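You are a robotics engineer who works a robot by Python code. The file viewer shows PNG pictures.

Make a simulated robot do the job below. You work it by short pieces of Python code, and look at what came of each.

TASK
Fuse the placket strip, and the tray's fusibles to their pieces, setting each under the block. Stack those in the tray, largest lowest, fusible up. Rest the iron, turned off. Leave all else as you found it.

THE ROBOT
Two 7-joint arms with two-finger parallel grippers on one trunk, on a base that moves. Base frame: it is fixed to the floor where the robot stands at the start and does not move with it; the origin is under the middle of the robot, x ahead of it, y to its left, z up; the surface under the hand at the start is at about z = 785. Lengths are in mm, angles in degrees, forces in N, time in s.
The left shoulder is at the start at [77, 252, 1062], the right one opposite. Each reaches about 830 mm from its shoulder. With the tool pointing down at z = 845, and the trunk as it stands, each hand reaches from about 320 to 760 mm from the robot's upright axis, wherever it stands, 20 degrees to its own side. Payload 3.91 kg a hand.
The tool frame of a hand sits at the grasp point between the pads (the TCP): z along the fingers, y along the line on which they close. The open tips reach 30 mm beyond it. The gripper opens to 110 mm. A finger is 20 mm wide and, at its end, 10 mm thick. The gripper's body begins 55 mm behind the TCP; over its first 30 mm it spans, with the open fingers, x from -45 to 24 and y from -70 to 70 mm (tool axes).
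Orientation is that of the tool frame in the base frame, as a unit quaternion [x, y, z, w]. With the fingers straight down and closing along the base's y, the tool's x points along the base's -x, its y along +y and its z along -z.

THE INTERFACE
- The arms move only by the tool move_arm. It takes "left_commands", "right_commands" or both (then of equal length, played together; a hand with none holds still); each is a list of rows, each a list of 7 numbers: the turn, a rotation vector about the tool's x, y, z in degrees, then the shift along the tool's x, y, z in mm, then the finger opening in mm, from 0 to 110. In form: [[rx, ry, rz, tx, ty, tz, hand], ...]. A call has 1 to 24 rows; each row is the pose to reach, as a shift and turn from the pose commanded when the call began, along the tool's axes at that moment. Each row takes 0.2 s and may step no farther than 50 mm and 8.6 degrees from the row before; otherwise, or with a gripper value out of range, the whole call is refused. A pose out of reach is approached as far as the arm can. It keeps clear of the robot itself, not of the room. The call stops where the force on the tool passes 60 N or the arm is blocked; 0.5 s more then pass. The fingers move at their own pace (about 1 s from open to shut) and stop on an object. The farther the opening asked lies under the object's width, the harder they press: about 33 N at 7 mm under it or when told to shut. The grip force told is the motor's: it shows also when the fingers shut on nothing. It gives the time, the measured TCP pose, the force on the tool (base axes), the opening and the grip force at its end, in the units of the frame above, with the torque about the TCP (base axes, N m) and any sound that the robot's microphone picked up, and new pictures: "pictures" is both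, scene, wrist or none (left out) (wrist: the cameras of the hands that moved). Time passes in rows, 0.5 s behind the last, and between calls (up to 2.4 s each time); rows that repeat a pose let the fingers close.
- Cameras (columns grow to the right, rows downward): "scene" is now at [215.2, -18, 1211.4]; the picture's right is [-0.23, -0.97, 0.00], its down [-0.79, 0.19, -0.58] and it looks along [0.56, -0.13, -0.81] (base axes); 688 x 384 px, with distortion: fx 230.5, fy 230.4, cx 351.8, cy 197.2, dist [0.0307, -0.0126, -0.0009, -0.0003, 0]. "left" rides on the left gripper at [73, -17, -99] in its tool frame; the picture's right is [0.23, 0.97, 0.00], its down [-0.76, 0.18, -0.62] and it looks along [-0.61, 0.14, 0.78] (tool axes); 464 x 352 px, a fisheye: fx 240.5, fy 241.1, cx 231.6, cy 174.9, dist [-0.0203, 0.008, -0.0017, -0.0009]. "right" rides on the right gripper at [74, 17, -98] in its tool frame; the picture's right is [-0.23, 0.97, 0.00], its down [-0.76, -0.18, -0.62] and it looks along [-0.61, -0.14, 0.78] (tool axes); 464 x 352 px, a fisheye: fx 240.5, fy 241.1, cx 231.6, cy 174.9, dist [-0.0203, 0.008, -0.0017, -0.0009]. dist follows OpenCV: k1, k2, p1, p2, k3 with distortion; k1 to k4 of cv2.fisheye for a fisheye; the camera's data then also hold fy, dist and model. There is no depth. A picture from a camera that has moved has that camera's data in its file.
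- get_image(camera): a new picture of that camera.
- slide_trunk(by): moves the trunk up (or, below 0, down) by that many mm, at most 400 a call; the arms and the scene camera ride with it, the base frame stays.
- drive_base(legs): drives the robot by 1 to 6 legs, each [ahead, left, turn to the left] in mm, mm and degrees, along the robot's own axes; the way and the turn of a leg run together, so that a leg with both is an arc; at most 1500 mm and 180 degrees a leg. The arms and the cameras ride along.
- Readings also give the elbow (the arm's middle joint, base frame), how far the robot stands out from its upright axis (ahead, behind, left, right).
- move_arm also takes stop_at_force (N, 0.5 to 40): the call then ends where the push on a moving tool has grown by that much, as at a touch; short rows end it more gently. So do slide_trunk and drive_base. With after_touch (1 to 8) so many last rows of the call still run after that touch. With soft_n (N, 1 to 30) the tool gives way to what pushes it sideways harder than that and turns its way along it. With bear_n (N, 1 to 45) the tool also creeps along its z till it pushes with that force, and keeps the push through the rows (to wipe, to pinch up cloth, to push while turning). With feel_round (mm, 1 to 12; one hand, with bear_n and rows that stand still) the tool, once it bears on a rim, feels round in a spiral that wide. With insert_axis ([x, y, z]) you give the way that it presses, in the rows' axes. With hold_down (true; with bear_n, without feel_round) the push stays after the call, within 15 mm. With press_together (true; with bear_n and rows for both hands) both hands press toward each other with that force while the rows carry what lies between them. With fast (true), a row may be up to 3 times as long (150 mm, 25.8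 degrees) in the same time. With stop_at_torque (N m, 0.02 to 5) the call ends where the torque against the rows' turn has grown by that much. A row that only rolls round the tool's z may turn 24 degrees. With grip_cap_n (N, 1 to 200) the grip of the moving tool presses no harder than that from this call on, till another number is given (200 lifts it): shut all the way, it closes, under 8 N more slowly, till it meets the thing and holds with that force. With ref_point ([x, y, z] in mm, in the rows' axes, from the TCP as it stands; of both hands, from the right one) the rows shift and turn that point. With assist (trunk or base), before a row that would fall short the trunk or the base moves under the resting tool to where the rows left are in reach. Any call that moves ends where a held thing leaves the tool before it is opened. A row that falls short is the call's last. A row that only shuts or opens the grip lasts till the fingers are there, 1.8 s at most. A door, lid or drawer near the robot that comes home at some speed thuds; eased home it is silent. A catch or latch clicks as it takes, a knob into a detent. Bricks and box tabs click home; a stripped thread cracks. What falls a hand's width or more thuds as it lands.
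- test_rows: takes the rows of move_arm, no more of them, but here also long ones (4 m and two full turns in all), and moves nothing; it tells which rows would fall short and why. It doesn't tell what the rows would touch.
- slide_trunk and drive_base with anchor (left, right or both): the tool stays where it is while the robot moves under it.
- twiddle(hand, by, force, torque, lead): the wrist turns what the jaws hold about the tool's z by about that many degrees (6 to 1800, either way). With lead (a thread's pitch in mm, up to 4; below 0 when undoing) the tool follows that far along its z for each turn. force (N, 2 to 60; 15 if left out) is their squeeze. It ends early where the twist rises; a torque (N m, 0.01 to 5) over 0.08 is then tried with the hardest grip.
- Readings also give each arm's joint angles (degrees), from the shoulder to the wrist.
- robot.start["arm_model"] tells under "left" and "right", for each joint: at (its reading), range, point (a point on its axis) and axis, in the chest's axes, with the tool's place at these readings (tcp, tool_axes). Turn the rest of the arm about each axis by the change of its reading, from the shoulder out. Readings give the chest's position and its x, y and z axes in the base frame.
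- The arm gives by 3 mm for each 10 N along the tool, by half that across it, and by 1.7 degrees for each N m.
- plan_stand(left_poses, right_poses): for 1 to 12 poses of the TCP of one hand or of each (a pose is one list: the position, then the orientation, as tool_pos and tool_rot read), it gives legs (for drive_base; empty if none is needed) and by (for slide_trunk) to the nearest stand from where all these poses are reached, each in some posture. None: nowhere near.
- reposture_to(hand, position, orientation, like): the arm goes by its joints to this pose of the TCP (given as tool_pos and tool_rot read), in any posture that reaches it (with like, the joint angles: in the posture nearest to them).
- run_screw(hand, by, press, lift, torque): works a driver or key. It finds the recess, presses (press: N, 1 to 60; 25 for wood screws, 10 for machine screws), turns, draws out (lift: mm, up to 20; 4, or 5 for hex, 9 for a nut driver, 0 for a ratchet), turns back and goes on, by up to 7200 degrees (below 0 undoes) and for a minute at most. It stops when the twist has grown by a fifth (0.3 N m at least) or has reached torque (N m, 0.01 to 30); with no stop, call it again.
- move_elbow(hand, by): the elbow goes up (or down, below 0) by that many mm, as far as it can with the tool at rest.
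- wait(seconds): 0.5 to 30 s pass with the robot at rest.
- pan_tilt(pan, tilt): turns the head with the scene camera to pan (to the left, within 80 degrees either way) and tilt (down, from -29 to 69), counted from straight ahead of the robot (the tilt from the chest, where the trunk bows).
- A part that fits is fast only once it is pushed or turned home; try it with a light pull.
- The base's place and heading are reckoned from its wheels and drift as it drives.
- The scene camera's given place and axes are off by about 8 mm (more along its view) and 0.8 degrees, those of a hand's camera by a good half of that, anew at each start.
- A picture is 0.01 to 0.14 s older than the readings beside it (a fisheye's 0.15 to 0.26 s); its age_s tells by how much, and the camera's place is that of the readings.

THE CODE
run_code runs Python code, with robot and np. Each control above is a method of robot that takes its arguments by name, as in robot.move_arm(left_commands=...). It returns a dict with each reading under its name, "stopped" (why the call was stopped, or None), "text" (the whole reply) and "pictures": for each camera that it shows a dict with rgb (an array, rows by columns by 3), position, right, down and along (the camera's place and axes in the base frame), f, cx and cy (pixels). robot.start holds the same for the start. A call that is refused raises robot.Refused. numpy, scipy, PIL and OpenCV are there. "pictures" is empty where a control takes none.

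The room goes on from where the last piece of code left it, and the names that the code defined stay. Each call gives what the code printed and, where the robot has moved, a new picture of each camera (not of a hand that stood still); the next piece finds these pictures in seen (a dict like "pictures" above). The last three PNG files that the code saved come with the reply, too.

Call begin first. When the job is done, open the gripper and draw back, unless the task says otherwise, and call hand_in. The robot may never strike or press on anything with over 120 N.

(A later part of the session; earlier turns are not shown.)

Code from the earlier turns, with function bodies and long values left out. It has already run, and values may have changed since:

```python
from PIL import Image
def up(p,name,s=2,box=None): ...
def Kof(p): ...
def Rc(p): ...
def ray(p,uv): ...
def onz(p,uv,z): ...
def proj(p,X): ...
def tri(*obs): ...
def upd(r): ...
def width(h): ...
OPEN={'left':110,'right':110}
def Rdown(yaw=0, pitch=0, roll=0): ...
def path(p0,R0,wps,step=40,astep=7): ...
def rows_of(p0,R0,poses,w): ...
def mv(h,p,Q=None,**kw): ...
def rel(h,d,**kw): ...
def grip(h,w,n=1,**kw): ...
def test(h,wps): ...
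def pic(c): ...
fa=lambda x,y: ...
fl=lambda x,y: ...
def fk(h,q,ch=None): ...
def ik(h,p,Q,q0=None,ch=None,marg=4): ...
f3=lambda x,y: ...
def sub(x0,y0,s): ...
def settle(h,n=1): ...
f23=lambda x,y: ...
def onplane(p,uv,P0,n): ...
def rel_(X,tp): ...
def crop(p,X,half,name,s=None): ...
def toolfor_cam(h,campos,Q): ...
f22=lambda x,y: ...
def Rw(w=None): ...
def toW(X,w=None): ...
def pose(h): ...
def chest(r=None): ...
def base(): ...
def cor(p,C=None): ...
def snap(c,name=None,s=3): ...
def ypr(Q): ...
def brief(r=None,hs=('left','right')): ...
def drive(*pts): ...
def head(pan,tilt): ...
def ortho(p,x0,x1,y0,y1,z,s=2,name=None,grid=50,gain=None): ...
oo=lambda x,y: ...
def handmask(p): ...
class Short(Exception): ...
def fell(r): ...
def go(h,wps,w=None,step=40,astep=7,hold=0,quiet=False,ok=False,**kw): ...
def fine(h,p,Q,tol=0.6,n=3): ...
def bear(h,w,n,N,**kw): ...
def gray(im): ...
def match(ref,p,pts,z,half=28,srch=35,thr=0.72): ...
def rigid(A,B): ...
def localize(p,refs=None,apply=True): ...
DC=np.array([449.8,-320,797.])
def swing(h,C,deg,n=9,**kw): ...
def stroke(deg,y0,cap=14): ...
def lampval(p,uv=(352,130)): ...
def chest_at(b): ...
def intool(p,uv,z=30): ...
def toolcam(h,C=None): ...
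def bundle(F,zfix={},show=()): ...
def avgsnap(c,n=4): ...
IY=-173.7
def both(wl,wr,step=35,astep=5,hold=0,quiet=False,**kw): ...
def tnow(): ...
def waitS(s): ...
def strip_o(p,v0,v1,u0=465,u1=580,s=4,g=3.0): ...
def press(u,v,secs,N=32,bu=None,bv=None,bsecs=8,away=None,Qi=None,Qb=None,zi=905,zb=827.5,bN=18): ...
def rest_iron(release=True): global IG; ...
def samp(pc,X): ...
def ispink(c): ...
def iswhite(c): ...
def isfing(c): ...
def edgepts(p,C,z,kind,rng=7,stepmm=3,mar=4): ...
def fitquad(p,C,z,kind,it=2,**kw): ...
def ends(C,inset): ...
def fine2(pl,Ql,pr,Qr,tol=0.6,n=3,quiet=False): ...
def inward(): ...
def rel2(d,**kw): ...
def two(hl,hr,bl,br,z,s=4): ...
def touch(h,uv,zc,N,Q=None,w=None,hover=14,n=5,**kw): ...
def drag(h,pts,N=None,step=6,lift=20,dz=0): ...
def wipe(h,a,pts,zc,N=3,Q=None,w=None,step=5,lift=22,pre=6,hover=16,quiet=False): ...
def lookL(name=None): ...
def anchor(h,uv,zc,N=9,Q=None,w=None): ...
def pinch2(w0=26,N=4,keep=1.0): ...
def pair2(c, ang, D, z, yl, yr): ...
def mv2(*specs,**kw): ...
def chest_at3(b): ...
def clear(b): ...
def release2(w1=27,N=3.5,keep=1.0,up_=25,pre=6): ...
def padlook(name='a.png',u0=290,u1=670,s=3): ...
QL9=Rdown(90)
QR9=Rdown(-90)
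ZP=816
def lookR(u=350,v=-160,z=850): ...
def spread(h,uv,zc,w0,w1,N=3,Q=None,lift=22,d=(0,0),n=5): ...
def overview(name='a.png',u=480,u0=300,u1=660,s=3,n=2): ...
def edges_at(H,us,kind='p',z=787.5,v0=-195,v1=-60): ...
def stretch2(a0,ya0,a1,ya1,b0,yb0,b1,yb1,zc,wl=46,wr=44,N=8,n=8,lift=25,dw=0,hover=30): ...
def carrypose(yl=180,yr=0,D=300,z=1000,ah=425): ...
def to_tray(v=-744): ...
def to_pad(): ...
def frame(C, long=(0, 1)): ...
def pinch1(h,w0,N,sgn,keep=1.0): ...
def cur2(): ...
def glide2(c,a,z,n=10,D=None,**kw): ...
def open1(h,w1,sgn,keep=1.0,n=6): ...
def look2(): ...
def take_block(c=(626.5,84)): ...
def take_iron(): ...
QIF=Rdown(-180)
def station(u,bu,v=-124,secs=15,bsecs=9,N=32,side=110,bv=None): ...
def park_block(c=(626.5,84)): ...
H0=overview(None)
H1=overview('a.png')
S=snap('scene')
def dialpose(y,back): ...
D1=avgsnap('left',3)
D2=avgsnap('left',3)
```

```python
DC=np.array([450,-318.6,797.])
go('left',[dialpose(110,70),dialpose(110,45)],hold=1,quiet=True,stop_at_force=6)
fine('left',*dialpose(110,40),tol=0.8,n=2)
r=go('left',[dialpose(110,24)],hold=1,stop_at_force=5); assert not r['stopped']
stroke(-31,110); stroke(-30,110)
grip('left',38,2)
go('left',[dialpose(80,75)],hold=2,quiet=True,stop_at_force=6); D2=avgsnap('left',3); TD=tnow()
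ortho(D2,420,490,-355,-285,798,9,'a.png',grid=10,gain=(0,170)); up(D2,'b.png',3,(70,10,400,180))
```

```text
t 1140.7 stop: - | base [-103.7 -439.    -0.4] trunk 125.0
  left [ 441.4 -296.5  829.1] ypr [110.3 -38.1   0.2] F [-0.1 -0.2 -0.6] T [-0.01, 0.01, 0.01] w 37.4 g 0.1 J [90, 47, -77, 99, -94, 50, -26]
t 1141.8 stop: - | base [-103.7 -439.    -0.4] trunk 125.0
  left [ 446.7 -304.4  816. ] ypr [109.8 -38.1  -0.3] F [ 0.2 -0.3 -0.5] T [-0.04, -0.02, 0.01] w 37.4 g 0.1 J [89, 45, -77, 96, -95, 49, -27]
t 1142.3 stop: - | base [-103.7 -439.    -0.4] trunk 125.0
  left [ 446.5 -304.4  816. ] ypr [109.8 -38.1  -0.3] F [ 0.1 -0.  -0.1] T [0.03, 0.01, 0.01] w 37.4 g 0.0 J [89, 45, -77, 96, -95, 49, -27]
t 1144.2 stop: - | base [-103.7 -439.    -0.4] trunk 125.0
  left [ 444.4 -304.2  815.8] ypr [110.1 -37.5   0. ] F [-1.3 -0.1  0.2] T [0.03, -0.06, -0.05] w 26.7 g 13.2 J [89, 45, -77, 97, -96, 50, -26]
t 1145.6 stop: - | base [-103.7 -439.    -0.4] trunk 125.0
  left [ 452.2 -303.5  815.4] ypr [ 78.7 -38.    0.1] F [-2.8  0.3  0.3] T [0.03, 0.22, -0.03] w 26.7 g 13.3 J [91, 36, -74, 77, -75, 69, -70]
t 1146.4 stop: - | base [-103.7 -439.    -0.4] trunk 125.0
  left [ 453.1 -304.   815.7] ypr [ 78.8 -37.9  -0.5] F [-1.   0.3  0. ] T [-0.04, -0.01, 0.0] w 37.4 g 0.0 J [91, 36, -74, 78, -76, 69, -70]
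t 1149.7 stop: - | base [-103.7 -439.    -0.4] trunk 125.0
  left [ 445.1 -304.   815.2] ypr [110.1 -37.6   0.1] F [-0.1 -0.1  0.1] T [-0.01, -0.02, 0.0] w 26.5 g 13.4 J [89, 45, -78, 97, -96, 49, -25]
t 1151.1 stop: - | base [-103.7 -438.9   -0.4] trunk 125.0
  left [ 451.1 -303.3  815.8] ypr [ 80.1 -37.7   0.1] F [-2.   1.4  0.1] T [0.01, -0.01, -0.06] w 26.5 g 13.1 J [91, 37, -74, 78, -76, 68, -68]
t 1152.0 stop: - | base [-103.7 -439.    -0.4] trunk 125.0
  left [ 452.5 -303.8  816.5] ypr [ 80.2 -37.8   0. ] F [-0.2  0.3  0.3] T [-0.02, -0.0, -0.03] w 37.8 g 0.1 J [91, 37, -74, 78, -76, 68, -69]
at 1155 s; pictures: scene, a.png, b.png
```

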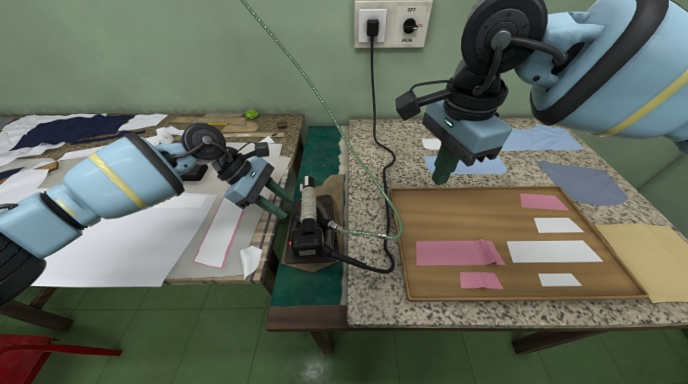

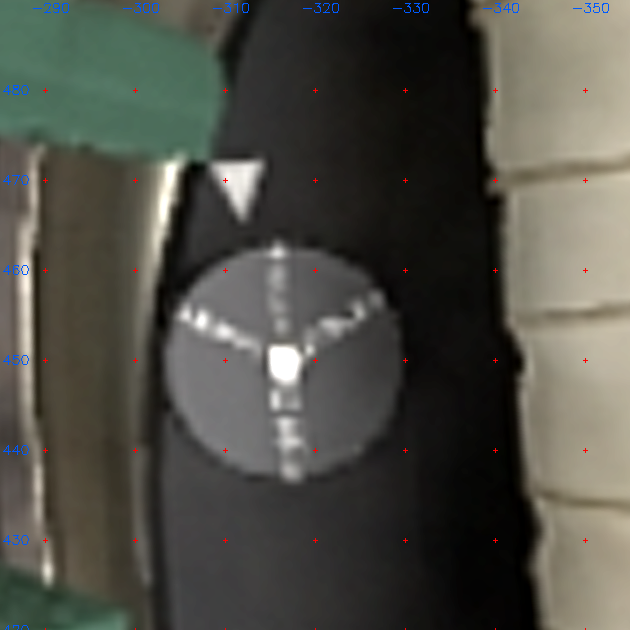

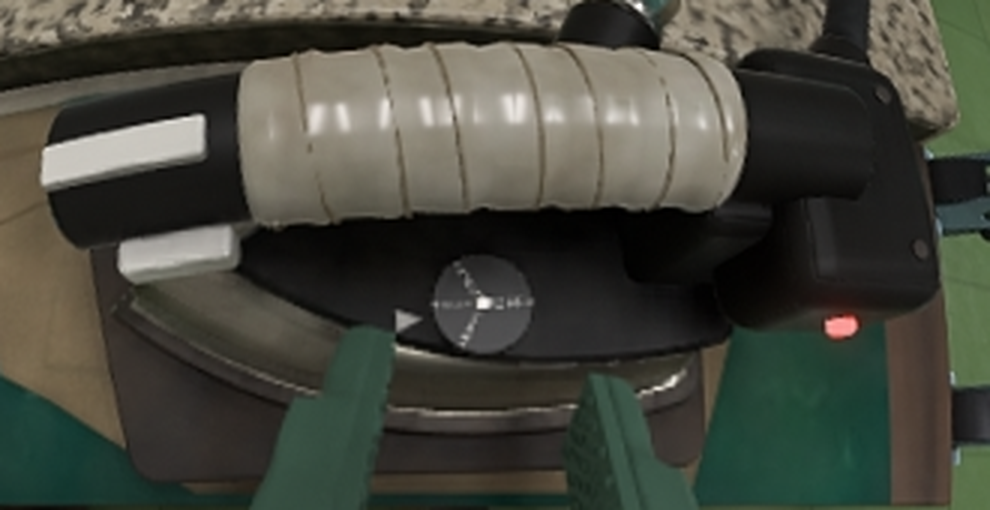

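```python
def lamp():
    p=pic('left'); a=p['rgb'][112:125,344:358].astype(int); return int(a[...,0].max())
log=[]
for i in range(30):
    waitS(4); log.append((round(tnow()),lamp()))
    if log[-1][1]<200: break
print(log)
```

```text
[(1159, 255), (1163, 255), (1167, 255), (1171, 255), (1175, 255), (1179, 122)]
at 1179 s; pictures: scene
```

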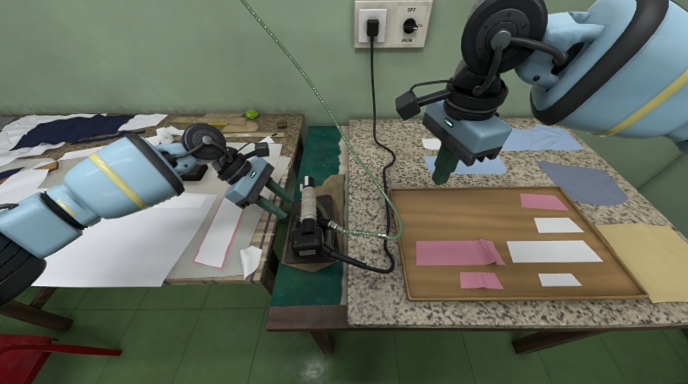

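```python
go('left',[dialpose(90,130),([380,-170,980],Rdown(100,-10)),([300,-200,1000],QL9)],quiet=True)
grip('left',88,1,grip_cap_n=200)
mv('right',[310,-640,1020],Rdown(-110),quiet=True)
T=to_pad()
take_block((627.5,84))
go('right',[([420,-300,1000],Rdown(-150)),([440,-347,960],Rdown(IY))],quiet=True); take_iron()
S0c=avgsnap('scene',3)
station(470,480,secs=8,bsecs=9)
S1c=avgsnap('scene',3)
Image.fromarray(np.hstack([ortho(S,290,670,-210,-40,787.5,3,grid=20) for S in (S0c,S1c)])).save('a.png')
def colours(S,us,v):
    pc=cor(S); return [np.round(samp(pc,np.array([[u+a,v+b,787.5] for a in(-6,0,6) for b in(-6,0,6)])).mean(0)).astype(int).tolist() for u in us]
for S in (S0c,S1c): print(colours(S,(350,420,470,520,600),-124))
```

```text
t 1181.8 stop: - | base [-103.7 -439.    -0.4] trunk 125.0
  left [ 303.3 -200.2 1000.3] ypr [89.7 -0.1 -0.2] F [ 0.1  0.  -0.1] T [0.03, -0.03, 0.05] w 88.1 g 0.0 J [119, 57, -77, 126, -82, 100, -20]
t 1190.4 stop: - | base [ -6.3  -1.4 -19.9] trunk 126.0
  left [ 459.8   90.7 1000.1] ypr [70.3 -0.1  0.1] F [ 0.2  0.1 -0.5] T [-0.01, -0.0, 0.01] w 88.1 g 0.0 J [118, 57, -78, 126, -83, 100, -21]
  right [ 319.7 -327.3 1018.9] ypr [-129.6   -0.1    0.1] F [0.  0.  0.2] T [-0.02, 0.03, 0.03] w 0.0 g 25.2 J [121, 48, -77, 122, -80, 102, 5]
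localize: 74/83, rms 1.0, turn -0.31, shift [ -3.8 -11. ] at [ 584.  -280.7]
[ -8.5  -9.1 -20.2]
t 1194.9 stop: - | base [ -8.1  -9.2 -20.2] trunk 126.0
  left [626.   83.2 822.2] ypr [89.6 -0.2 -0. ] F [-0.1 -0.3 -0.1] T [-0.0, 0.01, -0.01] w 65.5 g 32.5 J [103, 47, -86, 85, -100, 82, -31]
t 1198.6 stop: - | base [ -8.1  -9.1 -20.2] trunk 126.0
  left [402.2 111.3 881.9] ypr [-179.8    0.2   -0.1] F [-0.6  0.7 -3.6] T [0.01, -0.02, 0.0] w 65.5 g 33.5 J [100, 64, -82, 139, -101, 91, 94]
t 1203.4 stop: - | base [ -8.1  -9.2 -20.2] trunk 126.0
  right [ 439.1 -348.   853. ] ypr [-173.4   -0.1   -0. ] F [-0.9  0.6  0.2] T [0.02, -0.01, -0.01] w 53.8 g 0.1 J [106, 34, -88, 93, -100, 86, 32]
t 1204.3 stop: - | base [ -8.   -9.  -20.2] trunk 126.0
  right [ 438.8 -346.7  852.6] ypr [-173.9   -0.1   -0.1] F [ 0.2  1.8 -0.1] T [-0.04, 0.02, 0.06] w 31.1 g 33.1 J [106, 34, -88, 93, -100, 86, 33]
t 1207.1 stop: - | base [ -8.1  -9.2 -20.2] trunk 126.0
  right [ 440.6 -348.7  975.1] ypr [-173.3    0.    -0.3] F [  0.5   0.6 -21.1] T [0.04, -0.1, 0.25] w 31.1 g 32.9 J [117, 34, -82, 94, -90, 97, 33]
t 1215.3 stop: - | base [ -8.1  -9.2 -20.2] trunk 126.0
  right [ 468.6 -131.   902.9] ypr [180.    0.2   0.1] F [ 1.2 -0.3  6.5] T [-0.14, 0.23, 0.37] w 31.1 g 33.2 J [112, 4, -88, 82, -96, 91, 58]
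t 1225.5 stop: - | base [ -8.   -9.  -20.2] trunk 126.0
  left [ 481.2 -123.4  824.9] ypr [-179.9   -0.2   -0.1] F [ 0.3  5.  13.7] T [0.11, 0.07, -0.06] w 65.5 g 33.0 J [101, 21, -86, 93, -106, 88, 92]
iron 8.0 s, change-over 2.6 s, block 9.0 s
[[200, 202, 204], [201, 203, 205], [199, 201, 203], [198, 201, 202], [198, 200, 201]]
[[199, 201, 203], [201, 203, 204], [200, 202, 203], [198, 200, 201], [197, 199, 200]]
at 1234 s; pictures: scene, right, left, a.png
```

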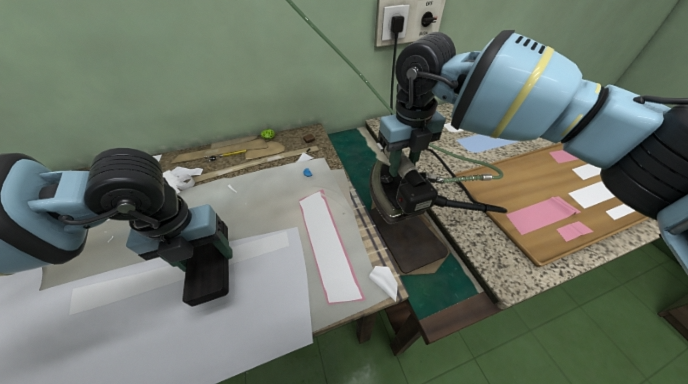

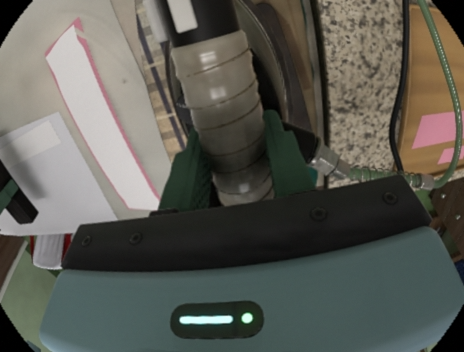

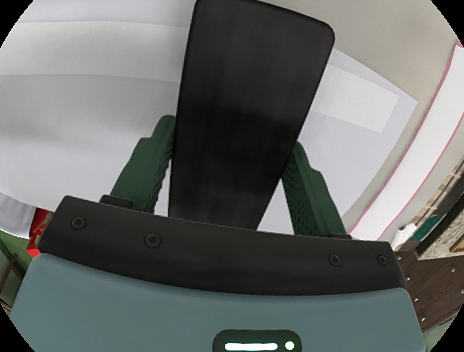

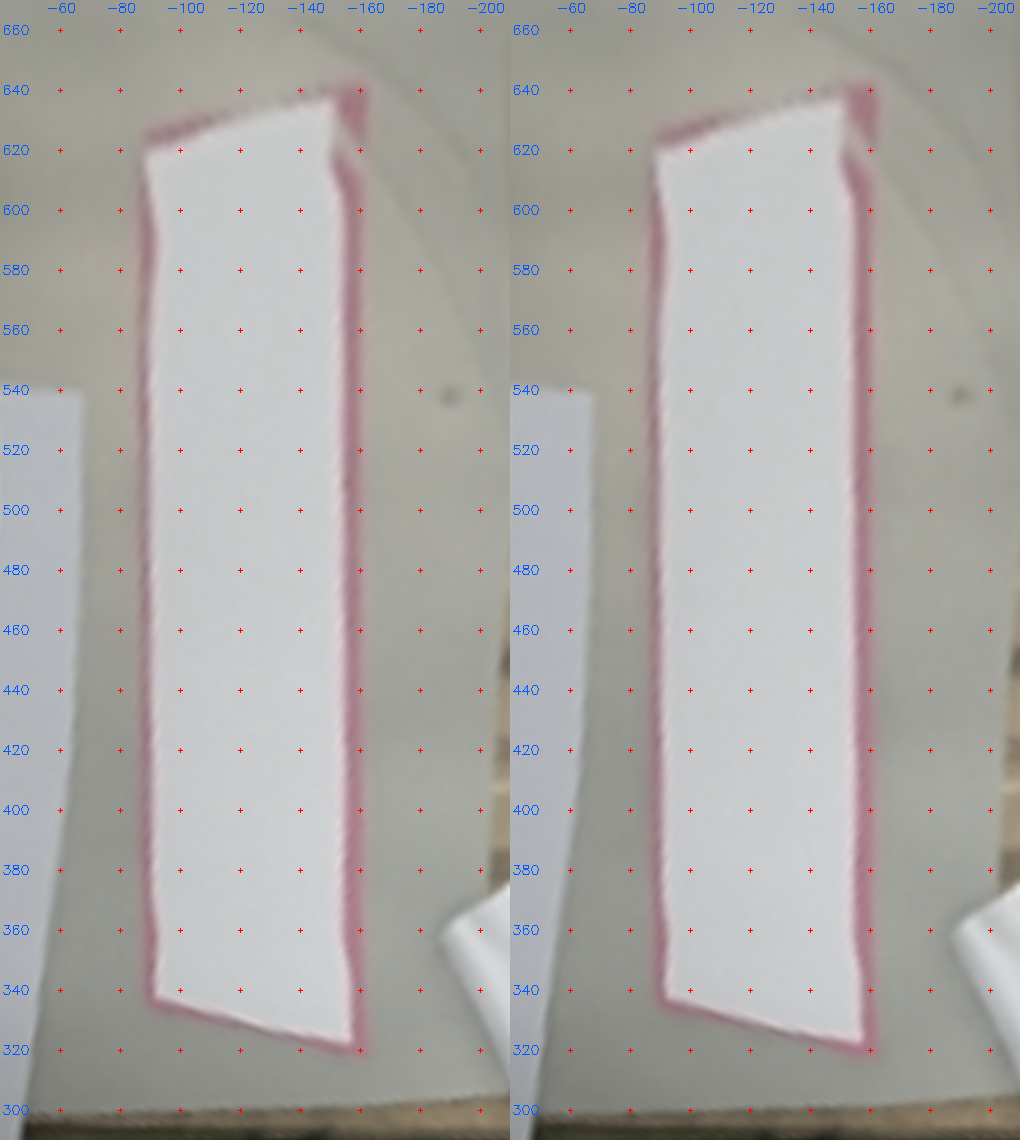

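```python
def bondtest(u=480,dv=-6,v=-122):
    OPEN['left']=0
    go('left',[([560,-20,900],QL9),([u,v,860],QL9)],quiet=True)
    wipe('left',(u,v),[(u,v+dv)],ZP+.7,2.5,QL9,step=1.5,lift=25)
    go('left',[([540,20,900],QL9)],hold=1,quiet=True)
    return avgsnap('scene',3)
park_block(); S2c=bondtest()
Image.fromarray(np.hstack([ortho(S,290,670,-210,-40,787.5,3,grid=20) for S in (S1c,S2c)])).save('a.png')
```

```text
t 1240.2 stop: stopped in row 1 (left hand): the force on the tool changed by as much as was asked; the commanded pose now li | base [ -8.1  -9.2 -20.2] trunk 126.0
  left [627.3  82.3 824. ] ypr [90.2  0.1 -0.1] F [ 0.4 -1.  -3.2] T [-0.08, -0.04, -0.01] w 65.5 g 32.9 J [102, 47, -84, 86, -101, 83, -31]
t 1240.9 stop: - | base [ -8.1  -9.2 -20.2] trunk 126.0
  left [625.9  83.2 822.6] ypr [90.2  0.1 -0.1] F [ 0.  -0.2 -0.5] T [-0.0, 0.01, -0.03] w 87.6 g 0.1 J [102, 46, -84, 86, -101, 83, -30]
t 1248.3 stop: - | base [ -8.1  -9.2 -20.2] trunk 126.0
  left [ 479.6 -126.6  815.8] ypr [90.2 -0.1 -0.1] F [0.8 0.4 1.9] T [0.06, 0.01, 0.01] w 0.0 g 24.1 J [100, 20, -87, 92, -106, 87, 2]
at 1251 s; pictures: scene, left, a.png
```

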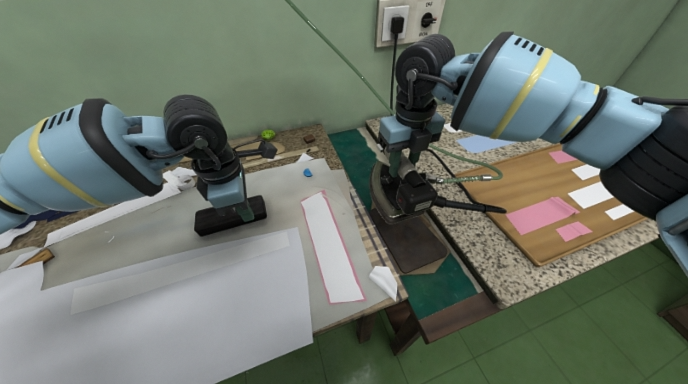

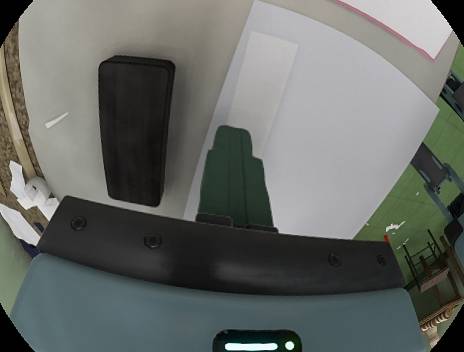

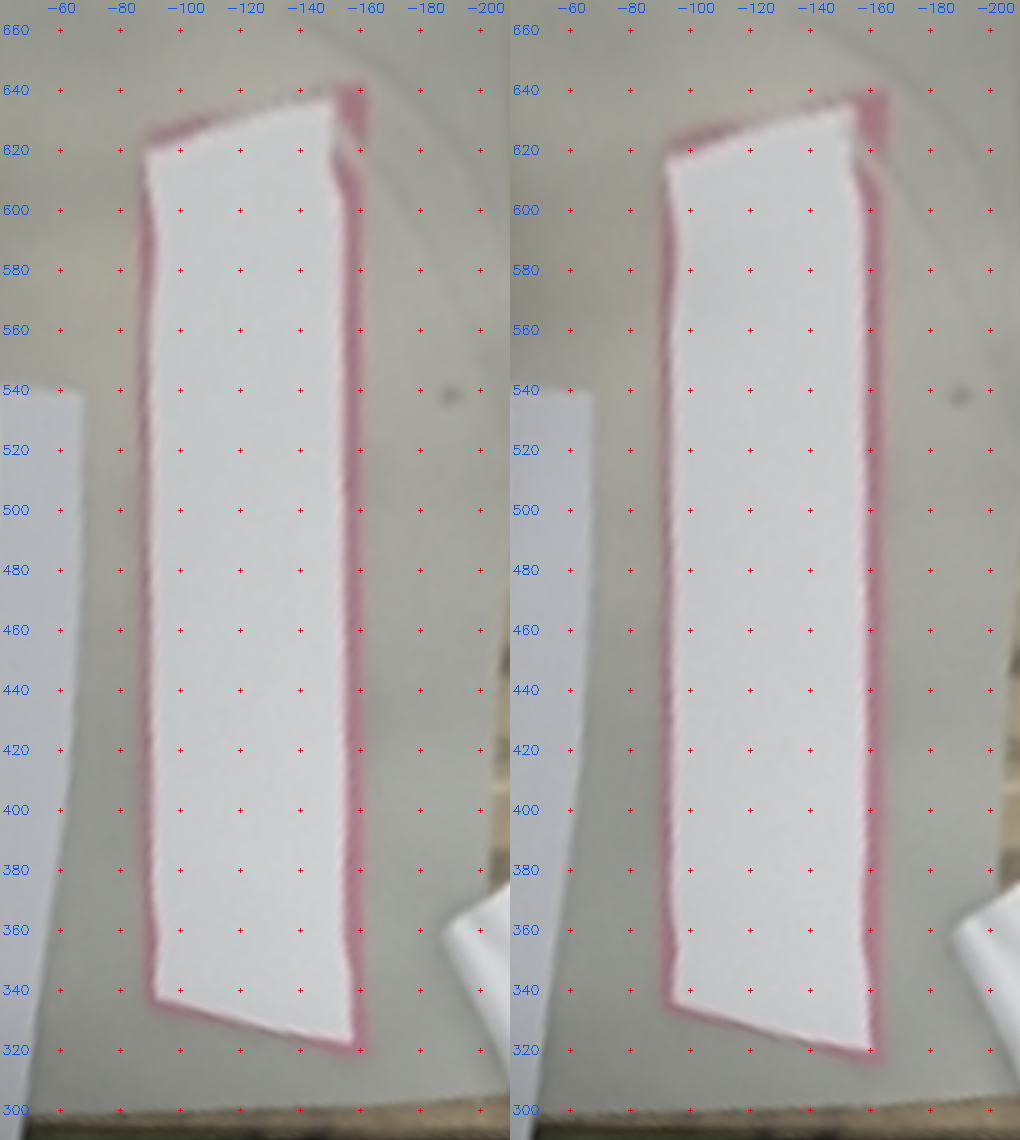

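```python
S3c=bondtest(480,+9,-130)
Image.fromarray(np.hstack([ortho(S,290,670,-210,-40,787.5,3,grid=20) for S in (S2c,S3c)])).save('a.png')
for S in (S1c,S2c,S3c):
    E=edges_at(S,[370,430,480,530,590]); print(E[:,1:].round(1).tolist())
```

```text
t 1256.3 stop: - | base [ -8.1  -9.2 -20.2] trunk 126.0
  left [ 480.2 -123.   816.1] ypr [90.  -0.3 -0.4] F [-0.1 -1.5  5.6] T [-0.01, 0.04, 0.01] w 0.0 g 23.4 J [100, 21, -87, 93, -107, 87, 2]
[[-86.8, -161.8], [-86.0, -161.8], [-86.2, -161.5], [-85.2, -161.2], [-85.0, -161.5]]
[[-89.8, -165.0], [-89.5, -165.2], [-90.5, -165.5], [-89.8, -165.5], [-88.8, -165.2]]
[[-84.5, -159.5], [-83.2, -158.8], [-83.8, -158.8], [-83.0, -159.8], [-84.0, -161.0]]
at 1259 s; pictures: scene, a.png
```

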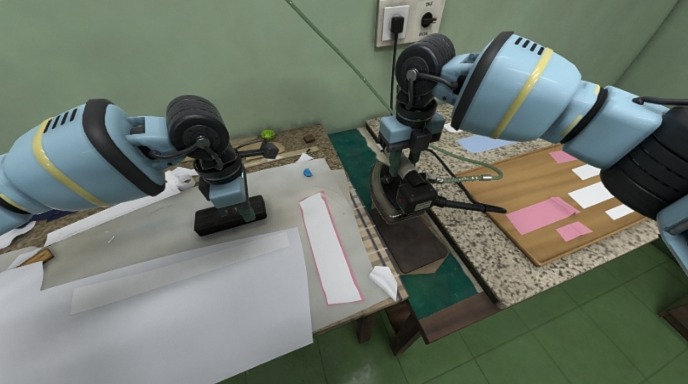

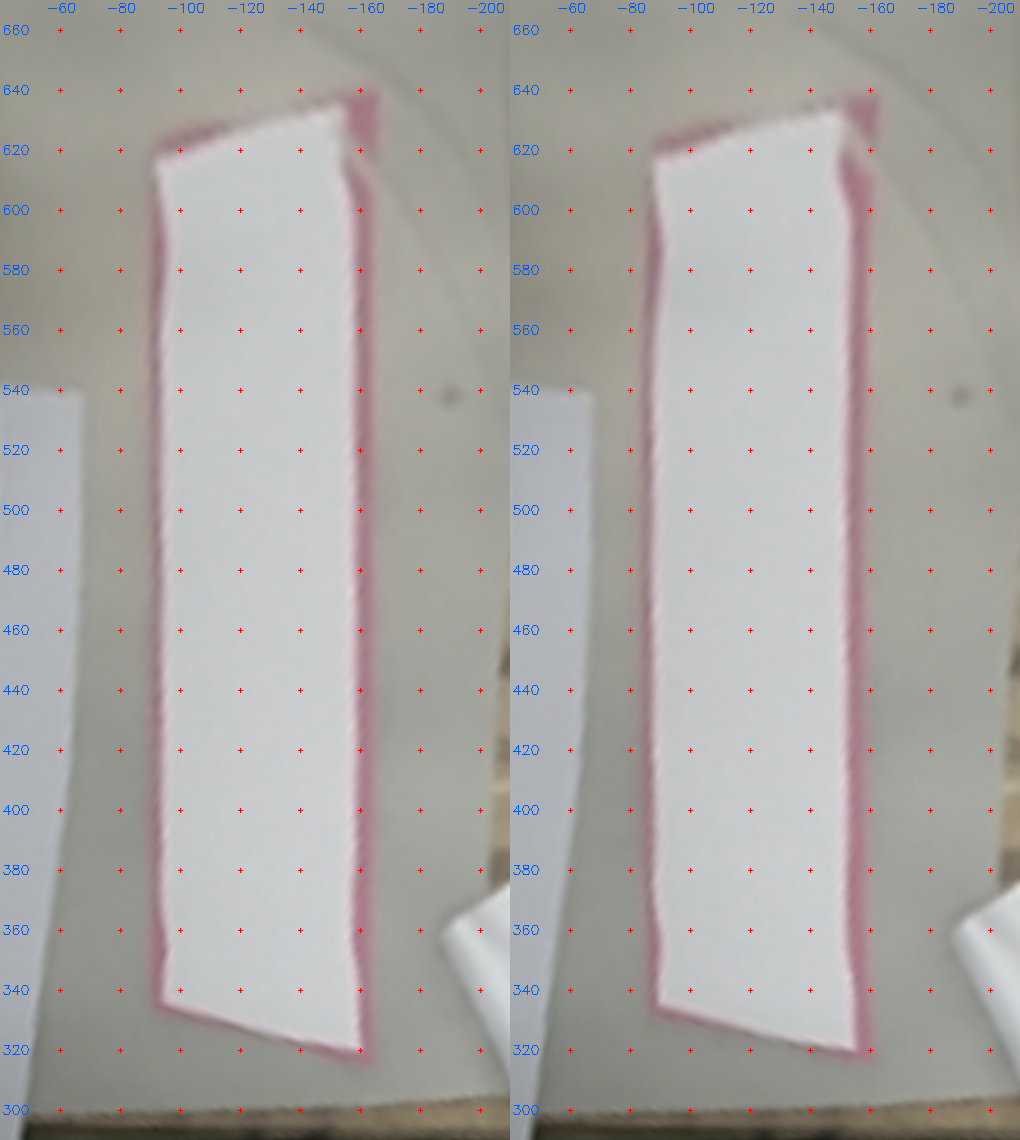

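```python
OPEN['left']=88
go('left',[([626,83,870],QL9),([626,83,835],QL9)],quiet=True,hold=1)
mv('left',[626,83,822.5],QL9,hold=1,quiet=True,stop_at_force=8); grip('left',0,3)
go('left',[([626,83,900],QL9),([560,170,930],QL9)],quiet=True)
go('right',[([400,-320,1040],QIF)],step=25,astep=3,quiet=True)
drive((0,30,-10),(20,60,0)); S=avgsnap('scene',2); localize(S); print(base())
ortho(S,280,780,-260,520,788,1.7,'a.png',gain=(90,230))
```

```text
t 1262.3 stop: - | base [ -8.1  -9.2 -20.2] trunk 126.0
  left [626.3  80.9 823.6] ypr [90.2  0.2  0. ] F [-0.   0.2 -0.1] T [-0.02, -0.04, 0.03] w 65.5 g 33.2 J [101, 46, -83, 86, -101, 84, -31]
t 1268.9 stop: - | base [22.5 62.1 -0. ] trunk 125.0
  left [492.9 430.4 927.5] ypr [110.   -0.3   0.3] F [ 0.   0.  -2.9] T [-0.04, -0.01, -0.02] w 65.5 g 33.1 J [107, 67, -78, 109, -93, 93, -29]
  right [ 513.7  -89.4 1040.9] ypr [-159.8    0.2    0.6] F [  0.6   0.6 -20.8] T [-0.02, -0.07, 0.09] w 31.1 g 32.7 J [125, 35, -81, 103, -82, 102, 49]
localize: 54/66, rms 0.9, turn -0.21, shift [-1.7 -2.5] at [ 632.7 -130.2]
[21.5 61.8 -0.2]
at 1269 s; pictures: scene, right, left, a.png
```

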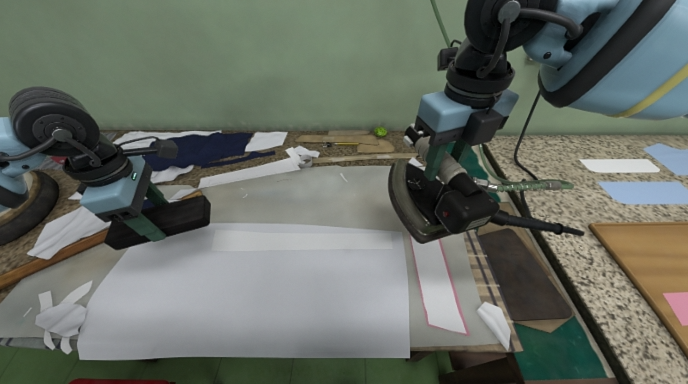

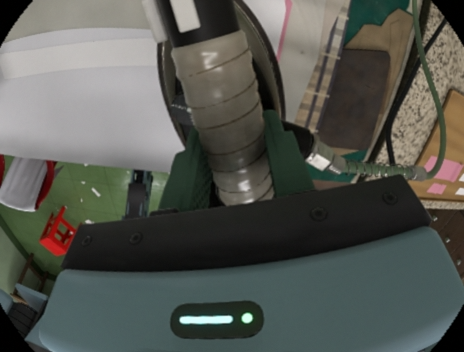

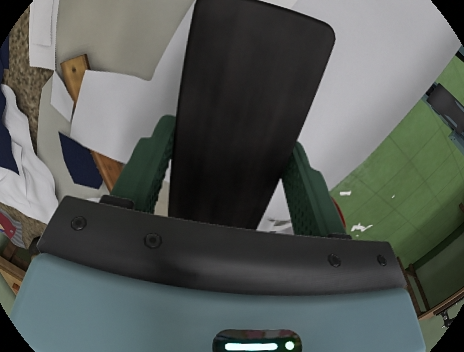

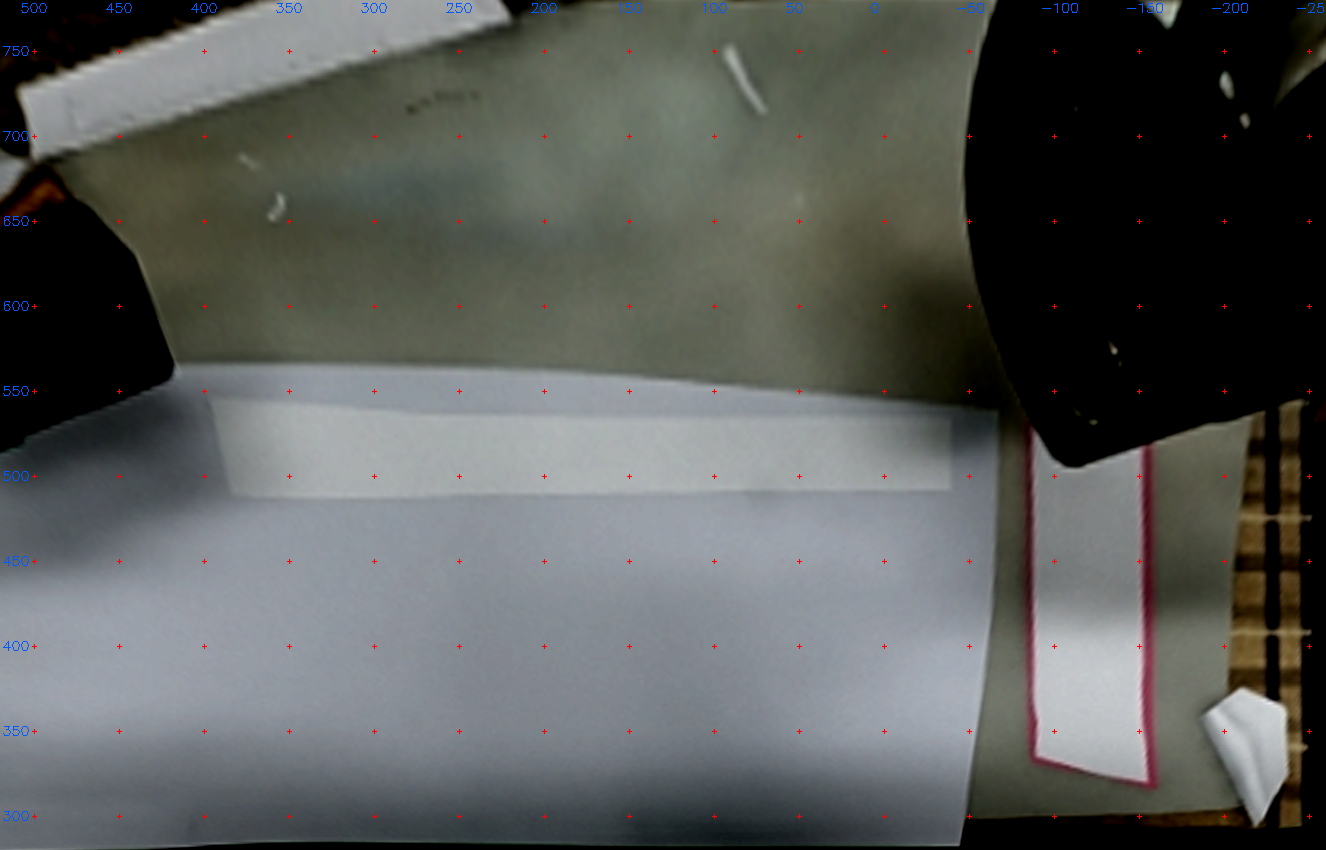

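```python
def sstation(v,bv=None,bu=514.5,secs=12,bsecs=9,u=522):
    bv=v if bv is None else bv
    both([([bu,bv+255,880],QL9)],[([u,v-7,1030],QIF)],step=30,astep=4,quiet=True)
    mv('right',[u,v-7,925],QIF,step=25,hold=1,quiet=True)
    pl=pose('left')[0]
    mv('right',[u,v-7,907],QIF,step=8,quiet=True)
    t0=tnow(); bear('right',0,16,32); waitS(secs-(tnow()-t0))
    pr=pose('right')[0]; t1=tnow(); away=[u-40,v-195,1040]
    both([(pl+[0,-30,-15],QL9),([bu,bv,850],QL9),([bu,bv,828],QL9)],[(pr+[0,0,70],QIF),(away,QIF),(away,QIF)],step=38,quiet=True)
    t2=tnow(); bear('left',0,14,18); waitS(bsecs-(tnow()-t2)); print('iron %.1f s, change-over %.1f s, block %.1f s'%(t1-t0,t2-t1,tnow()-t2))
    rel('left',[0,0,50],step=15,quiet=True)
Sa=S
sstation(-5,10)
mv('left',[514,320,880],QL9,quiet=True)
S=avgsnap('scene',2); up(S,'b.png',2)
ortho(S,280,780,-260,520,788,1.7,'a.png',gain=(90,230))
```

```text
t 1277.8 stop: - | base [21.4 61.9 -0.2] trunk 125.0
  right [522.3  -9.2 904.9] ypr [179.8  -0.1  -0.4] F [0.5 3.1 7.4] T [-0.29, 0.21, 0.24] w 31.1 g 32.8 J [113, 23, -89, 96, -94, 89, 73]
t 1292.3 stop: - | base [21.4 61.9 -0.2] trunk 125.0
  left [518.8   9.7 824.8] ypr [90.3  0.1 -0.1] F [-0.5  2.1 12.7] T [0.2, 0.2, 0.03] w 65.5 g 33.3 J [102, 3, -87, 77, -106, 88, -15]
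iron 12.0 s, change-over 2.9 s, block 9.0 s
at 1302 s; pictures: scene, right, left, b.png, a.png
```

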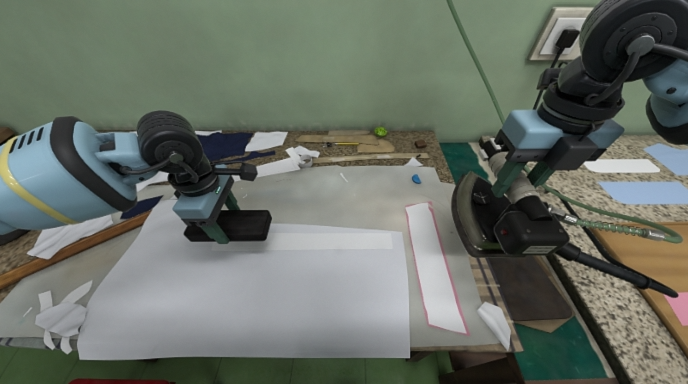

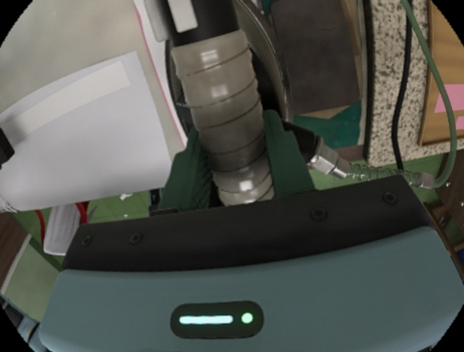

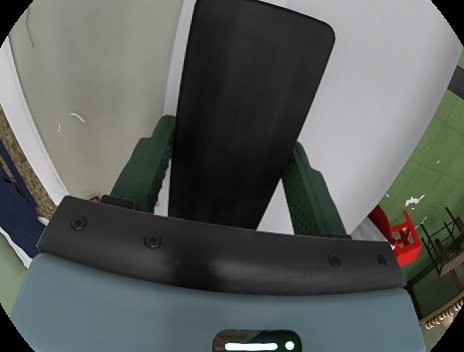

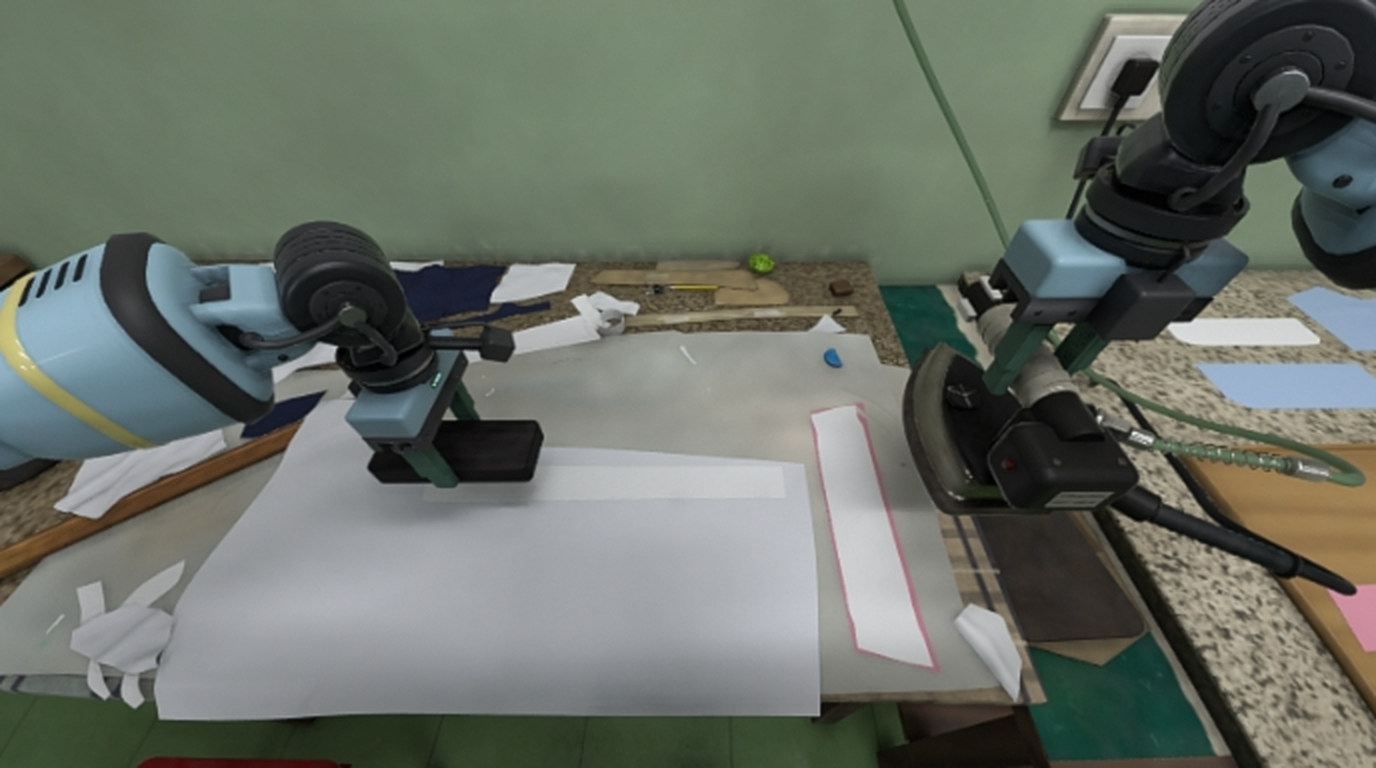

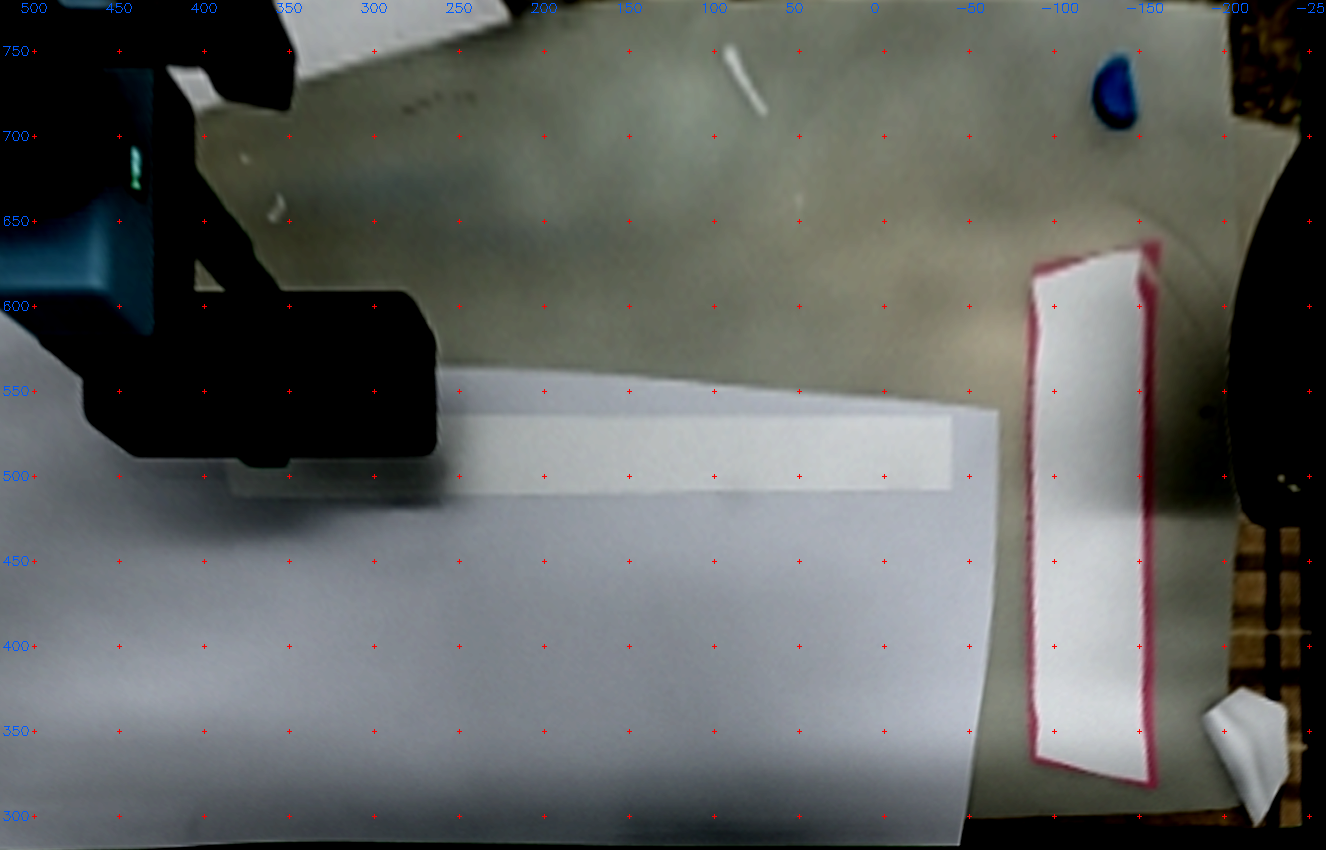

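```python
def sstation(v,bv=None,bu=513.5,secs=12,bsecs=9,u=522,name=None):
    bv=v if bv is None else bv
    both([([bu,bv+255,880],QL9)],[([u,v-7,1030],QIF)],step=30,astep=4,quiet=True)
    mv('right',[u,v-7,925],QIF,step=25,hold=1,quiet=True)
    pl=pose('left')[0]
    mv('right',[u,v-7,907],QIF,step=8,quiet=True)
    t0=tnow(); bear('right',0,16,32)
    if name: snap('scene',name,2)
    waitS(secs-(tnow()-t0))
    pr=pose('right')[0]; t1=tnow(); away=[u-40,v-195,1040]
    both([(pl+[0,-30,-15],QL9),([bu,bv,850],QL9),([bu,bv,828],QL9)],[(pr+[0,0,70],QIF),(away,QIF),(away,QIF)],step=38,quiet=True)
    t2=tnow(); bear('left',0,14,18); waitS(bsecs-(tnow()-t2)); print('iron %.1f s, change-over %.1f s, block %.1f s'%(t1-t0,t2-t1,tnow()-t2))
    rel('left',[0,0,50],step=15,quiet=True)
sstation(68,name='b.png'); sstation(141,name='c.png')
mv('left',[500,440,900],QL9,quiet=True)
S=avgsnap('scene',2)
ortho(S,280,780,-260,520,788,1.7,'a.png',gain=(90,230))
```

```text
t 1310.7 stop: - | base [21.4 61.9 -0.2] trunk 125.0
  right [524.1  63.2 906.1] ypr [-179.9   -0.1    0.1] F [2.5 0.  8.1] T [-0.29, 0.19, 0.34] w 31.3 g 33.3 J [114, 11, -90, 87, -94, 89, 75]
t 1325.2 stop: - | base [21.4 61.9 -0.2] trunk 125.0
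  left [513.4  68.1 825.3] ypr [89.7 -0.3 -0.4] F [-0.5  0.1 12.5] T [0.2, 0.22, 0.05] w 65.5 g 33.0 J [100, 13, -86, 88, -107, 89, -16]
iron 12.0 s, change-over 2.9 s, block 9.0 s
t 1341.3 stop: - | base [21.5 61.8 -0.2] trunk 125.0
  right [523.1 134.8 905.5] ypr [180.    0.1   0.1] F [ 2.9 -3.1  8. ] T [-0.22, 0.17, 0.46] w 31.4 g 33.0 J [113, -1, -90, 74, -94, 89, 76]
t 1355.3 stop: - | base [21.4 61.9 -0.2] trunk 125.0
  left [513.5 140.4 824.5] ypr [89.8 -0.2  0.3] F [-3.8  0.6 13.2] T [0.03, -0.06, 0.0] w 65.5 g 32.7 J [99, 24, -85, 96, -107, 89, -19]
iron 12.0 s, change-over 2.4 s, block 9.0 s
at 1365 s; pictures: scene, right, left, b.png, c.png, a.png
```

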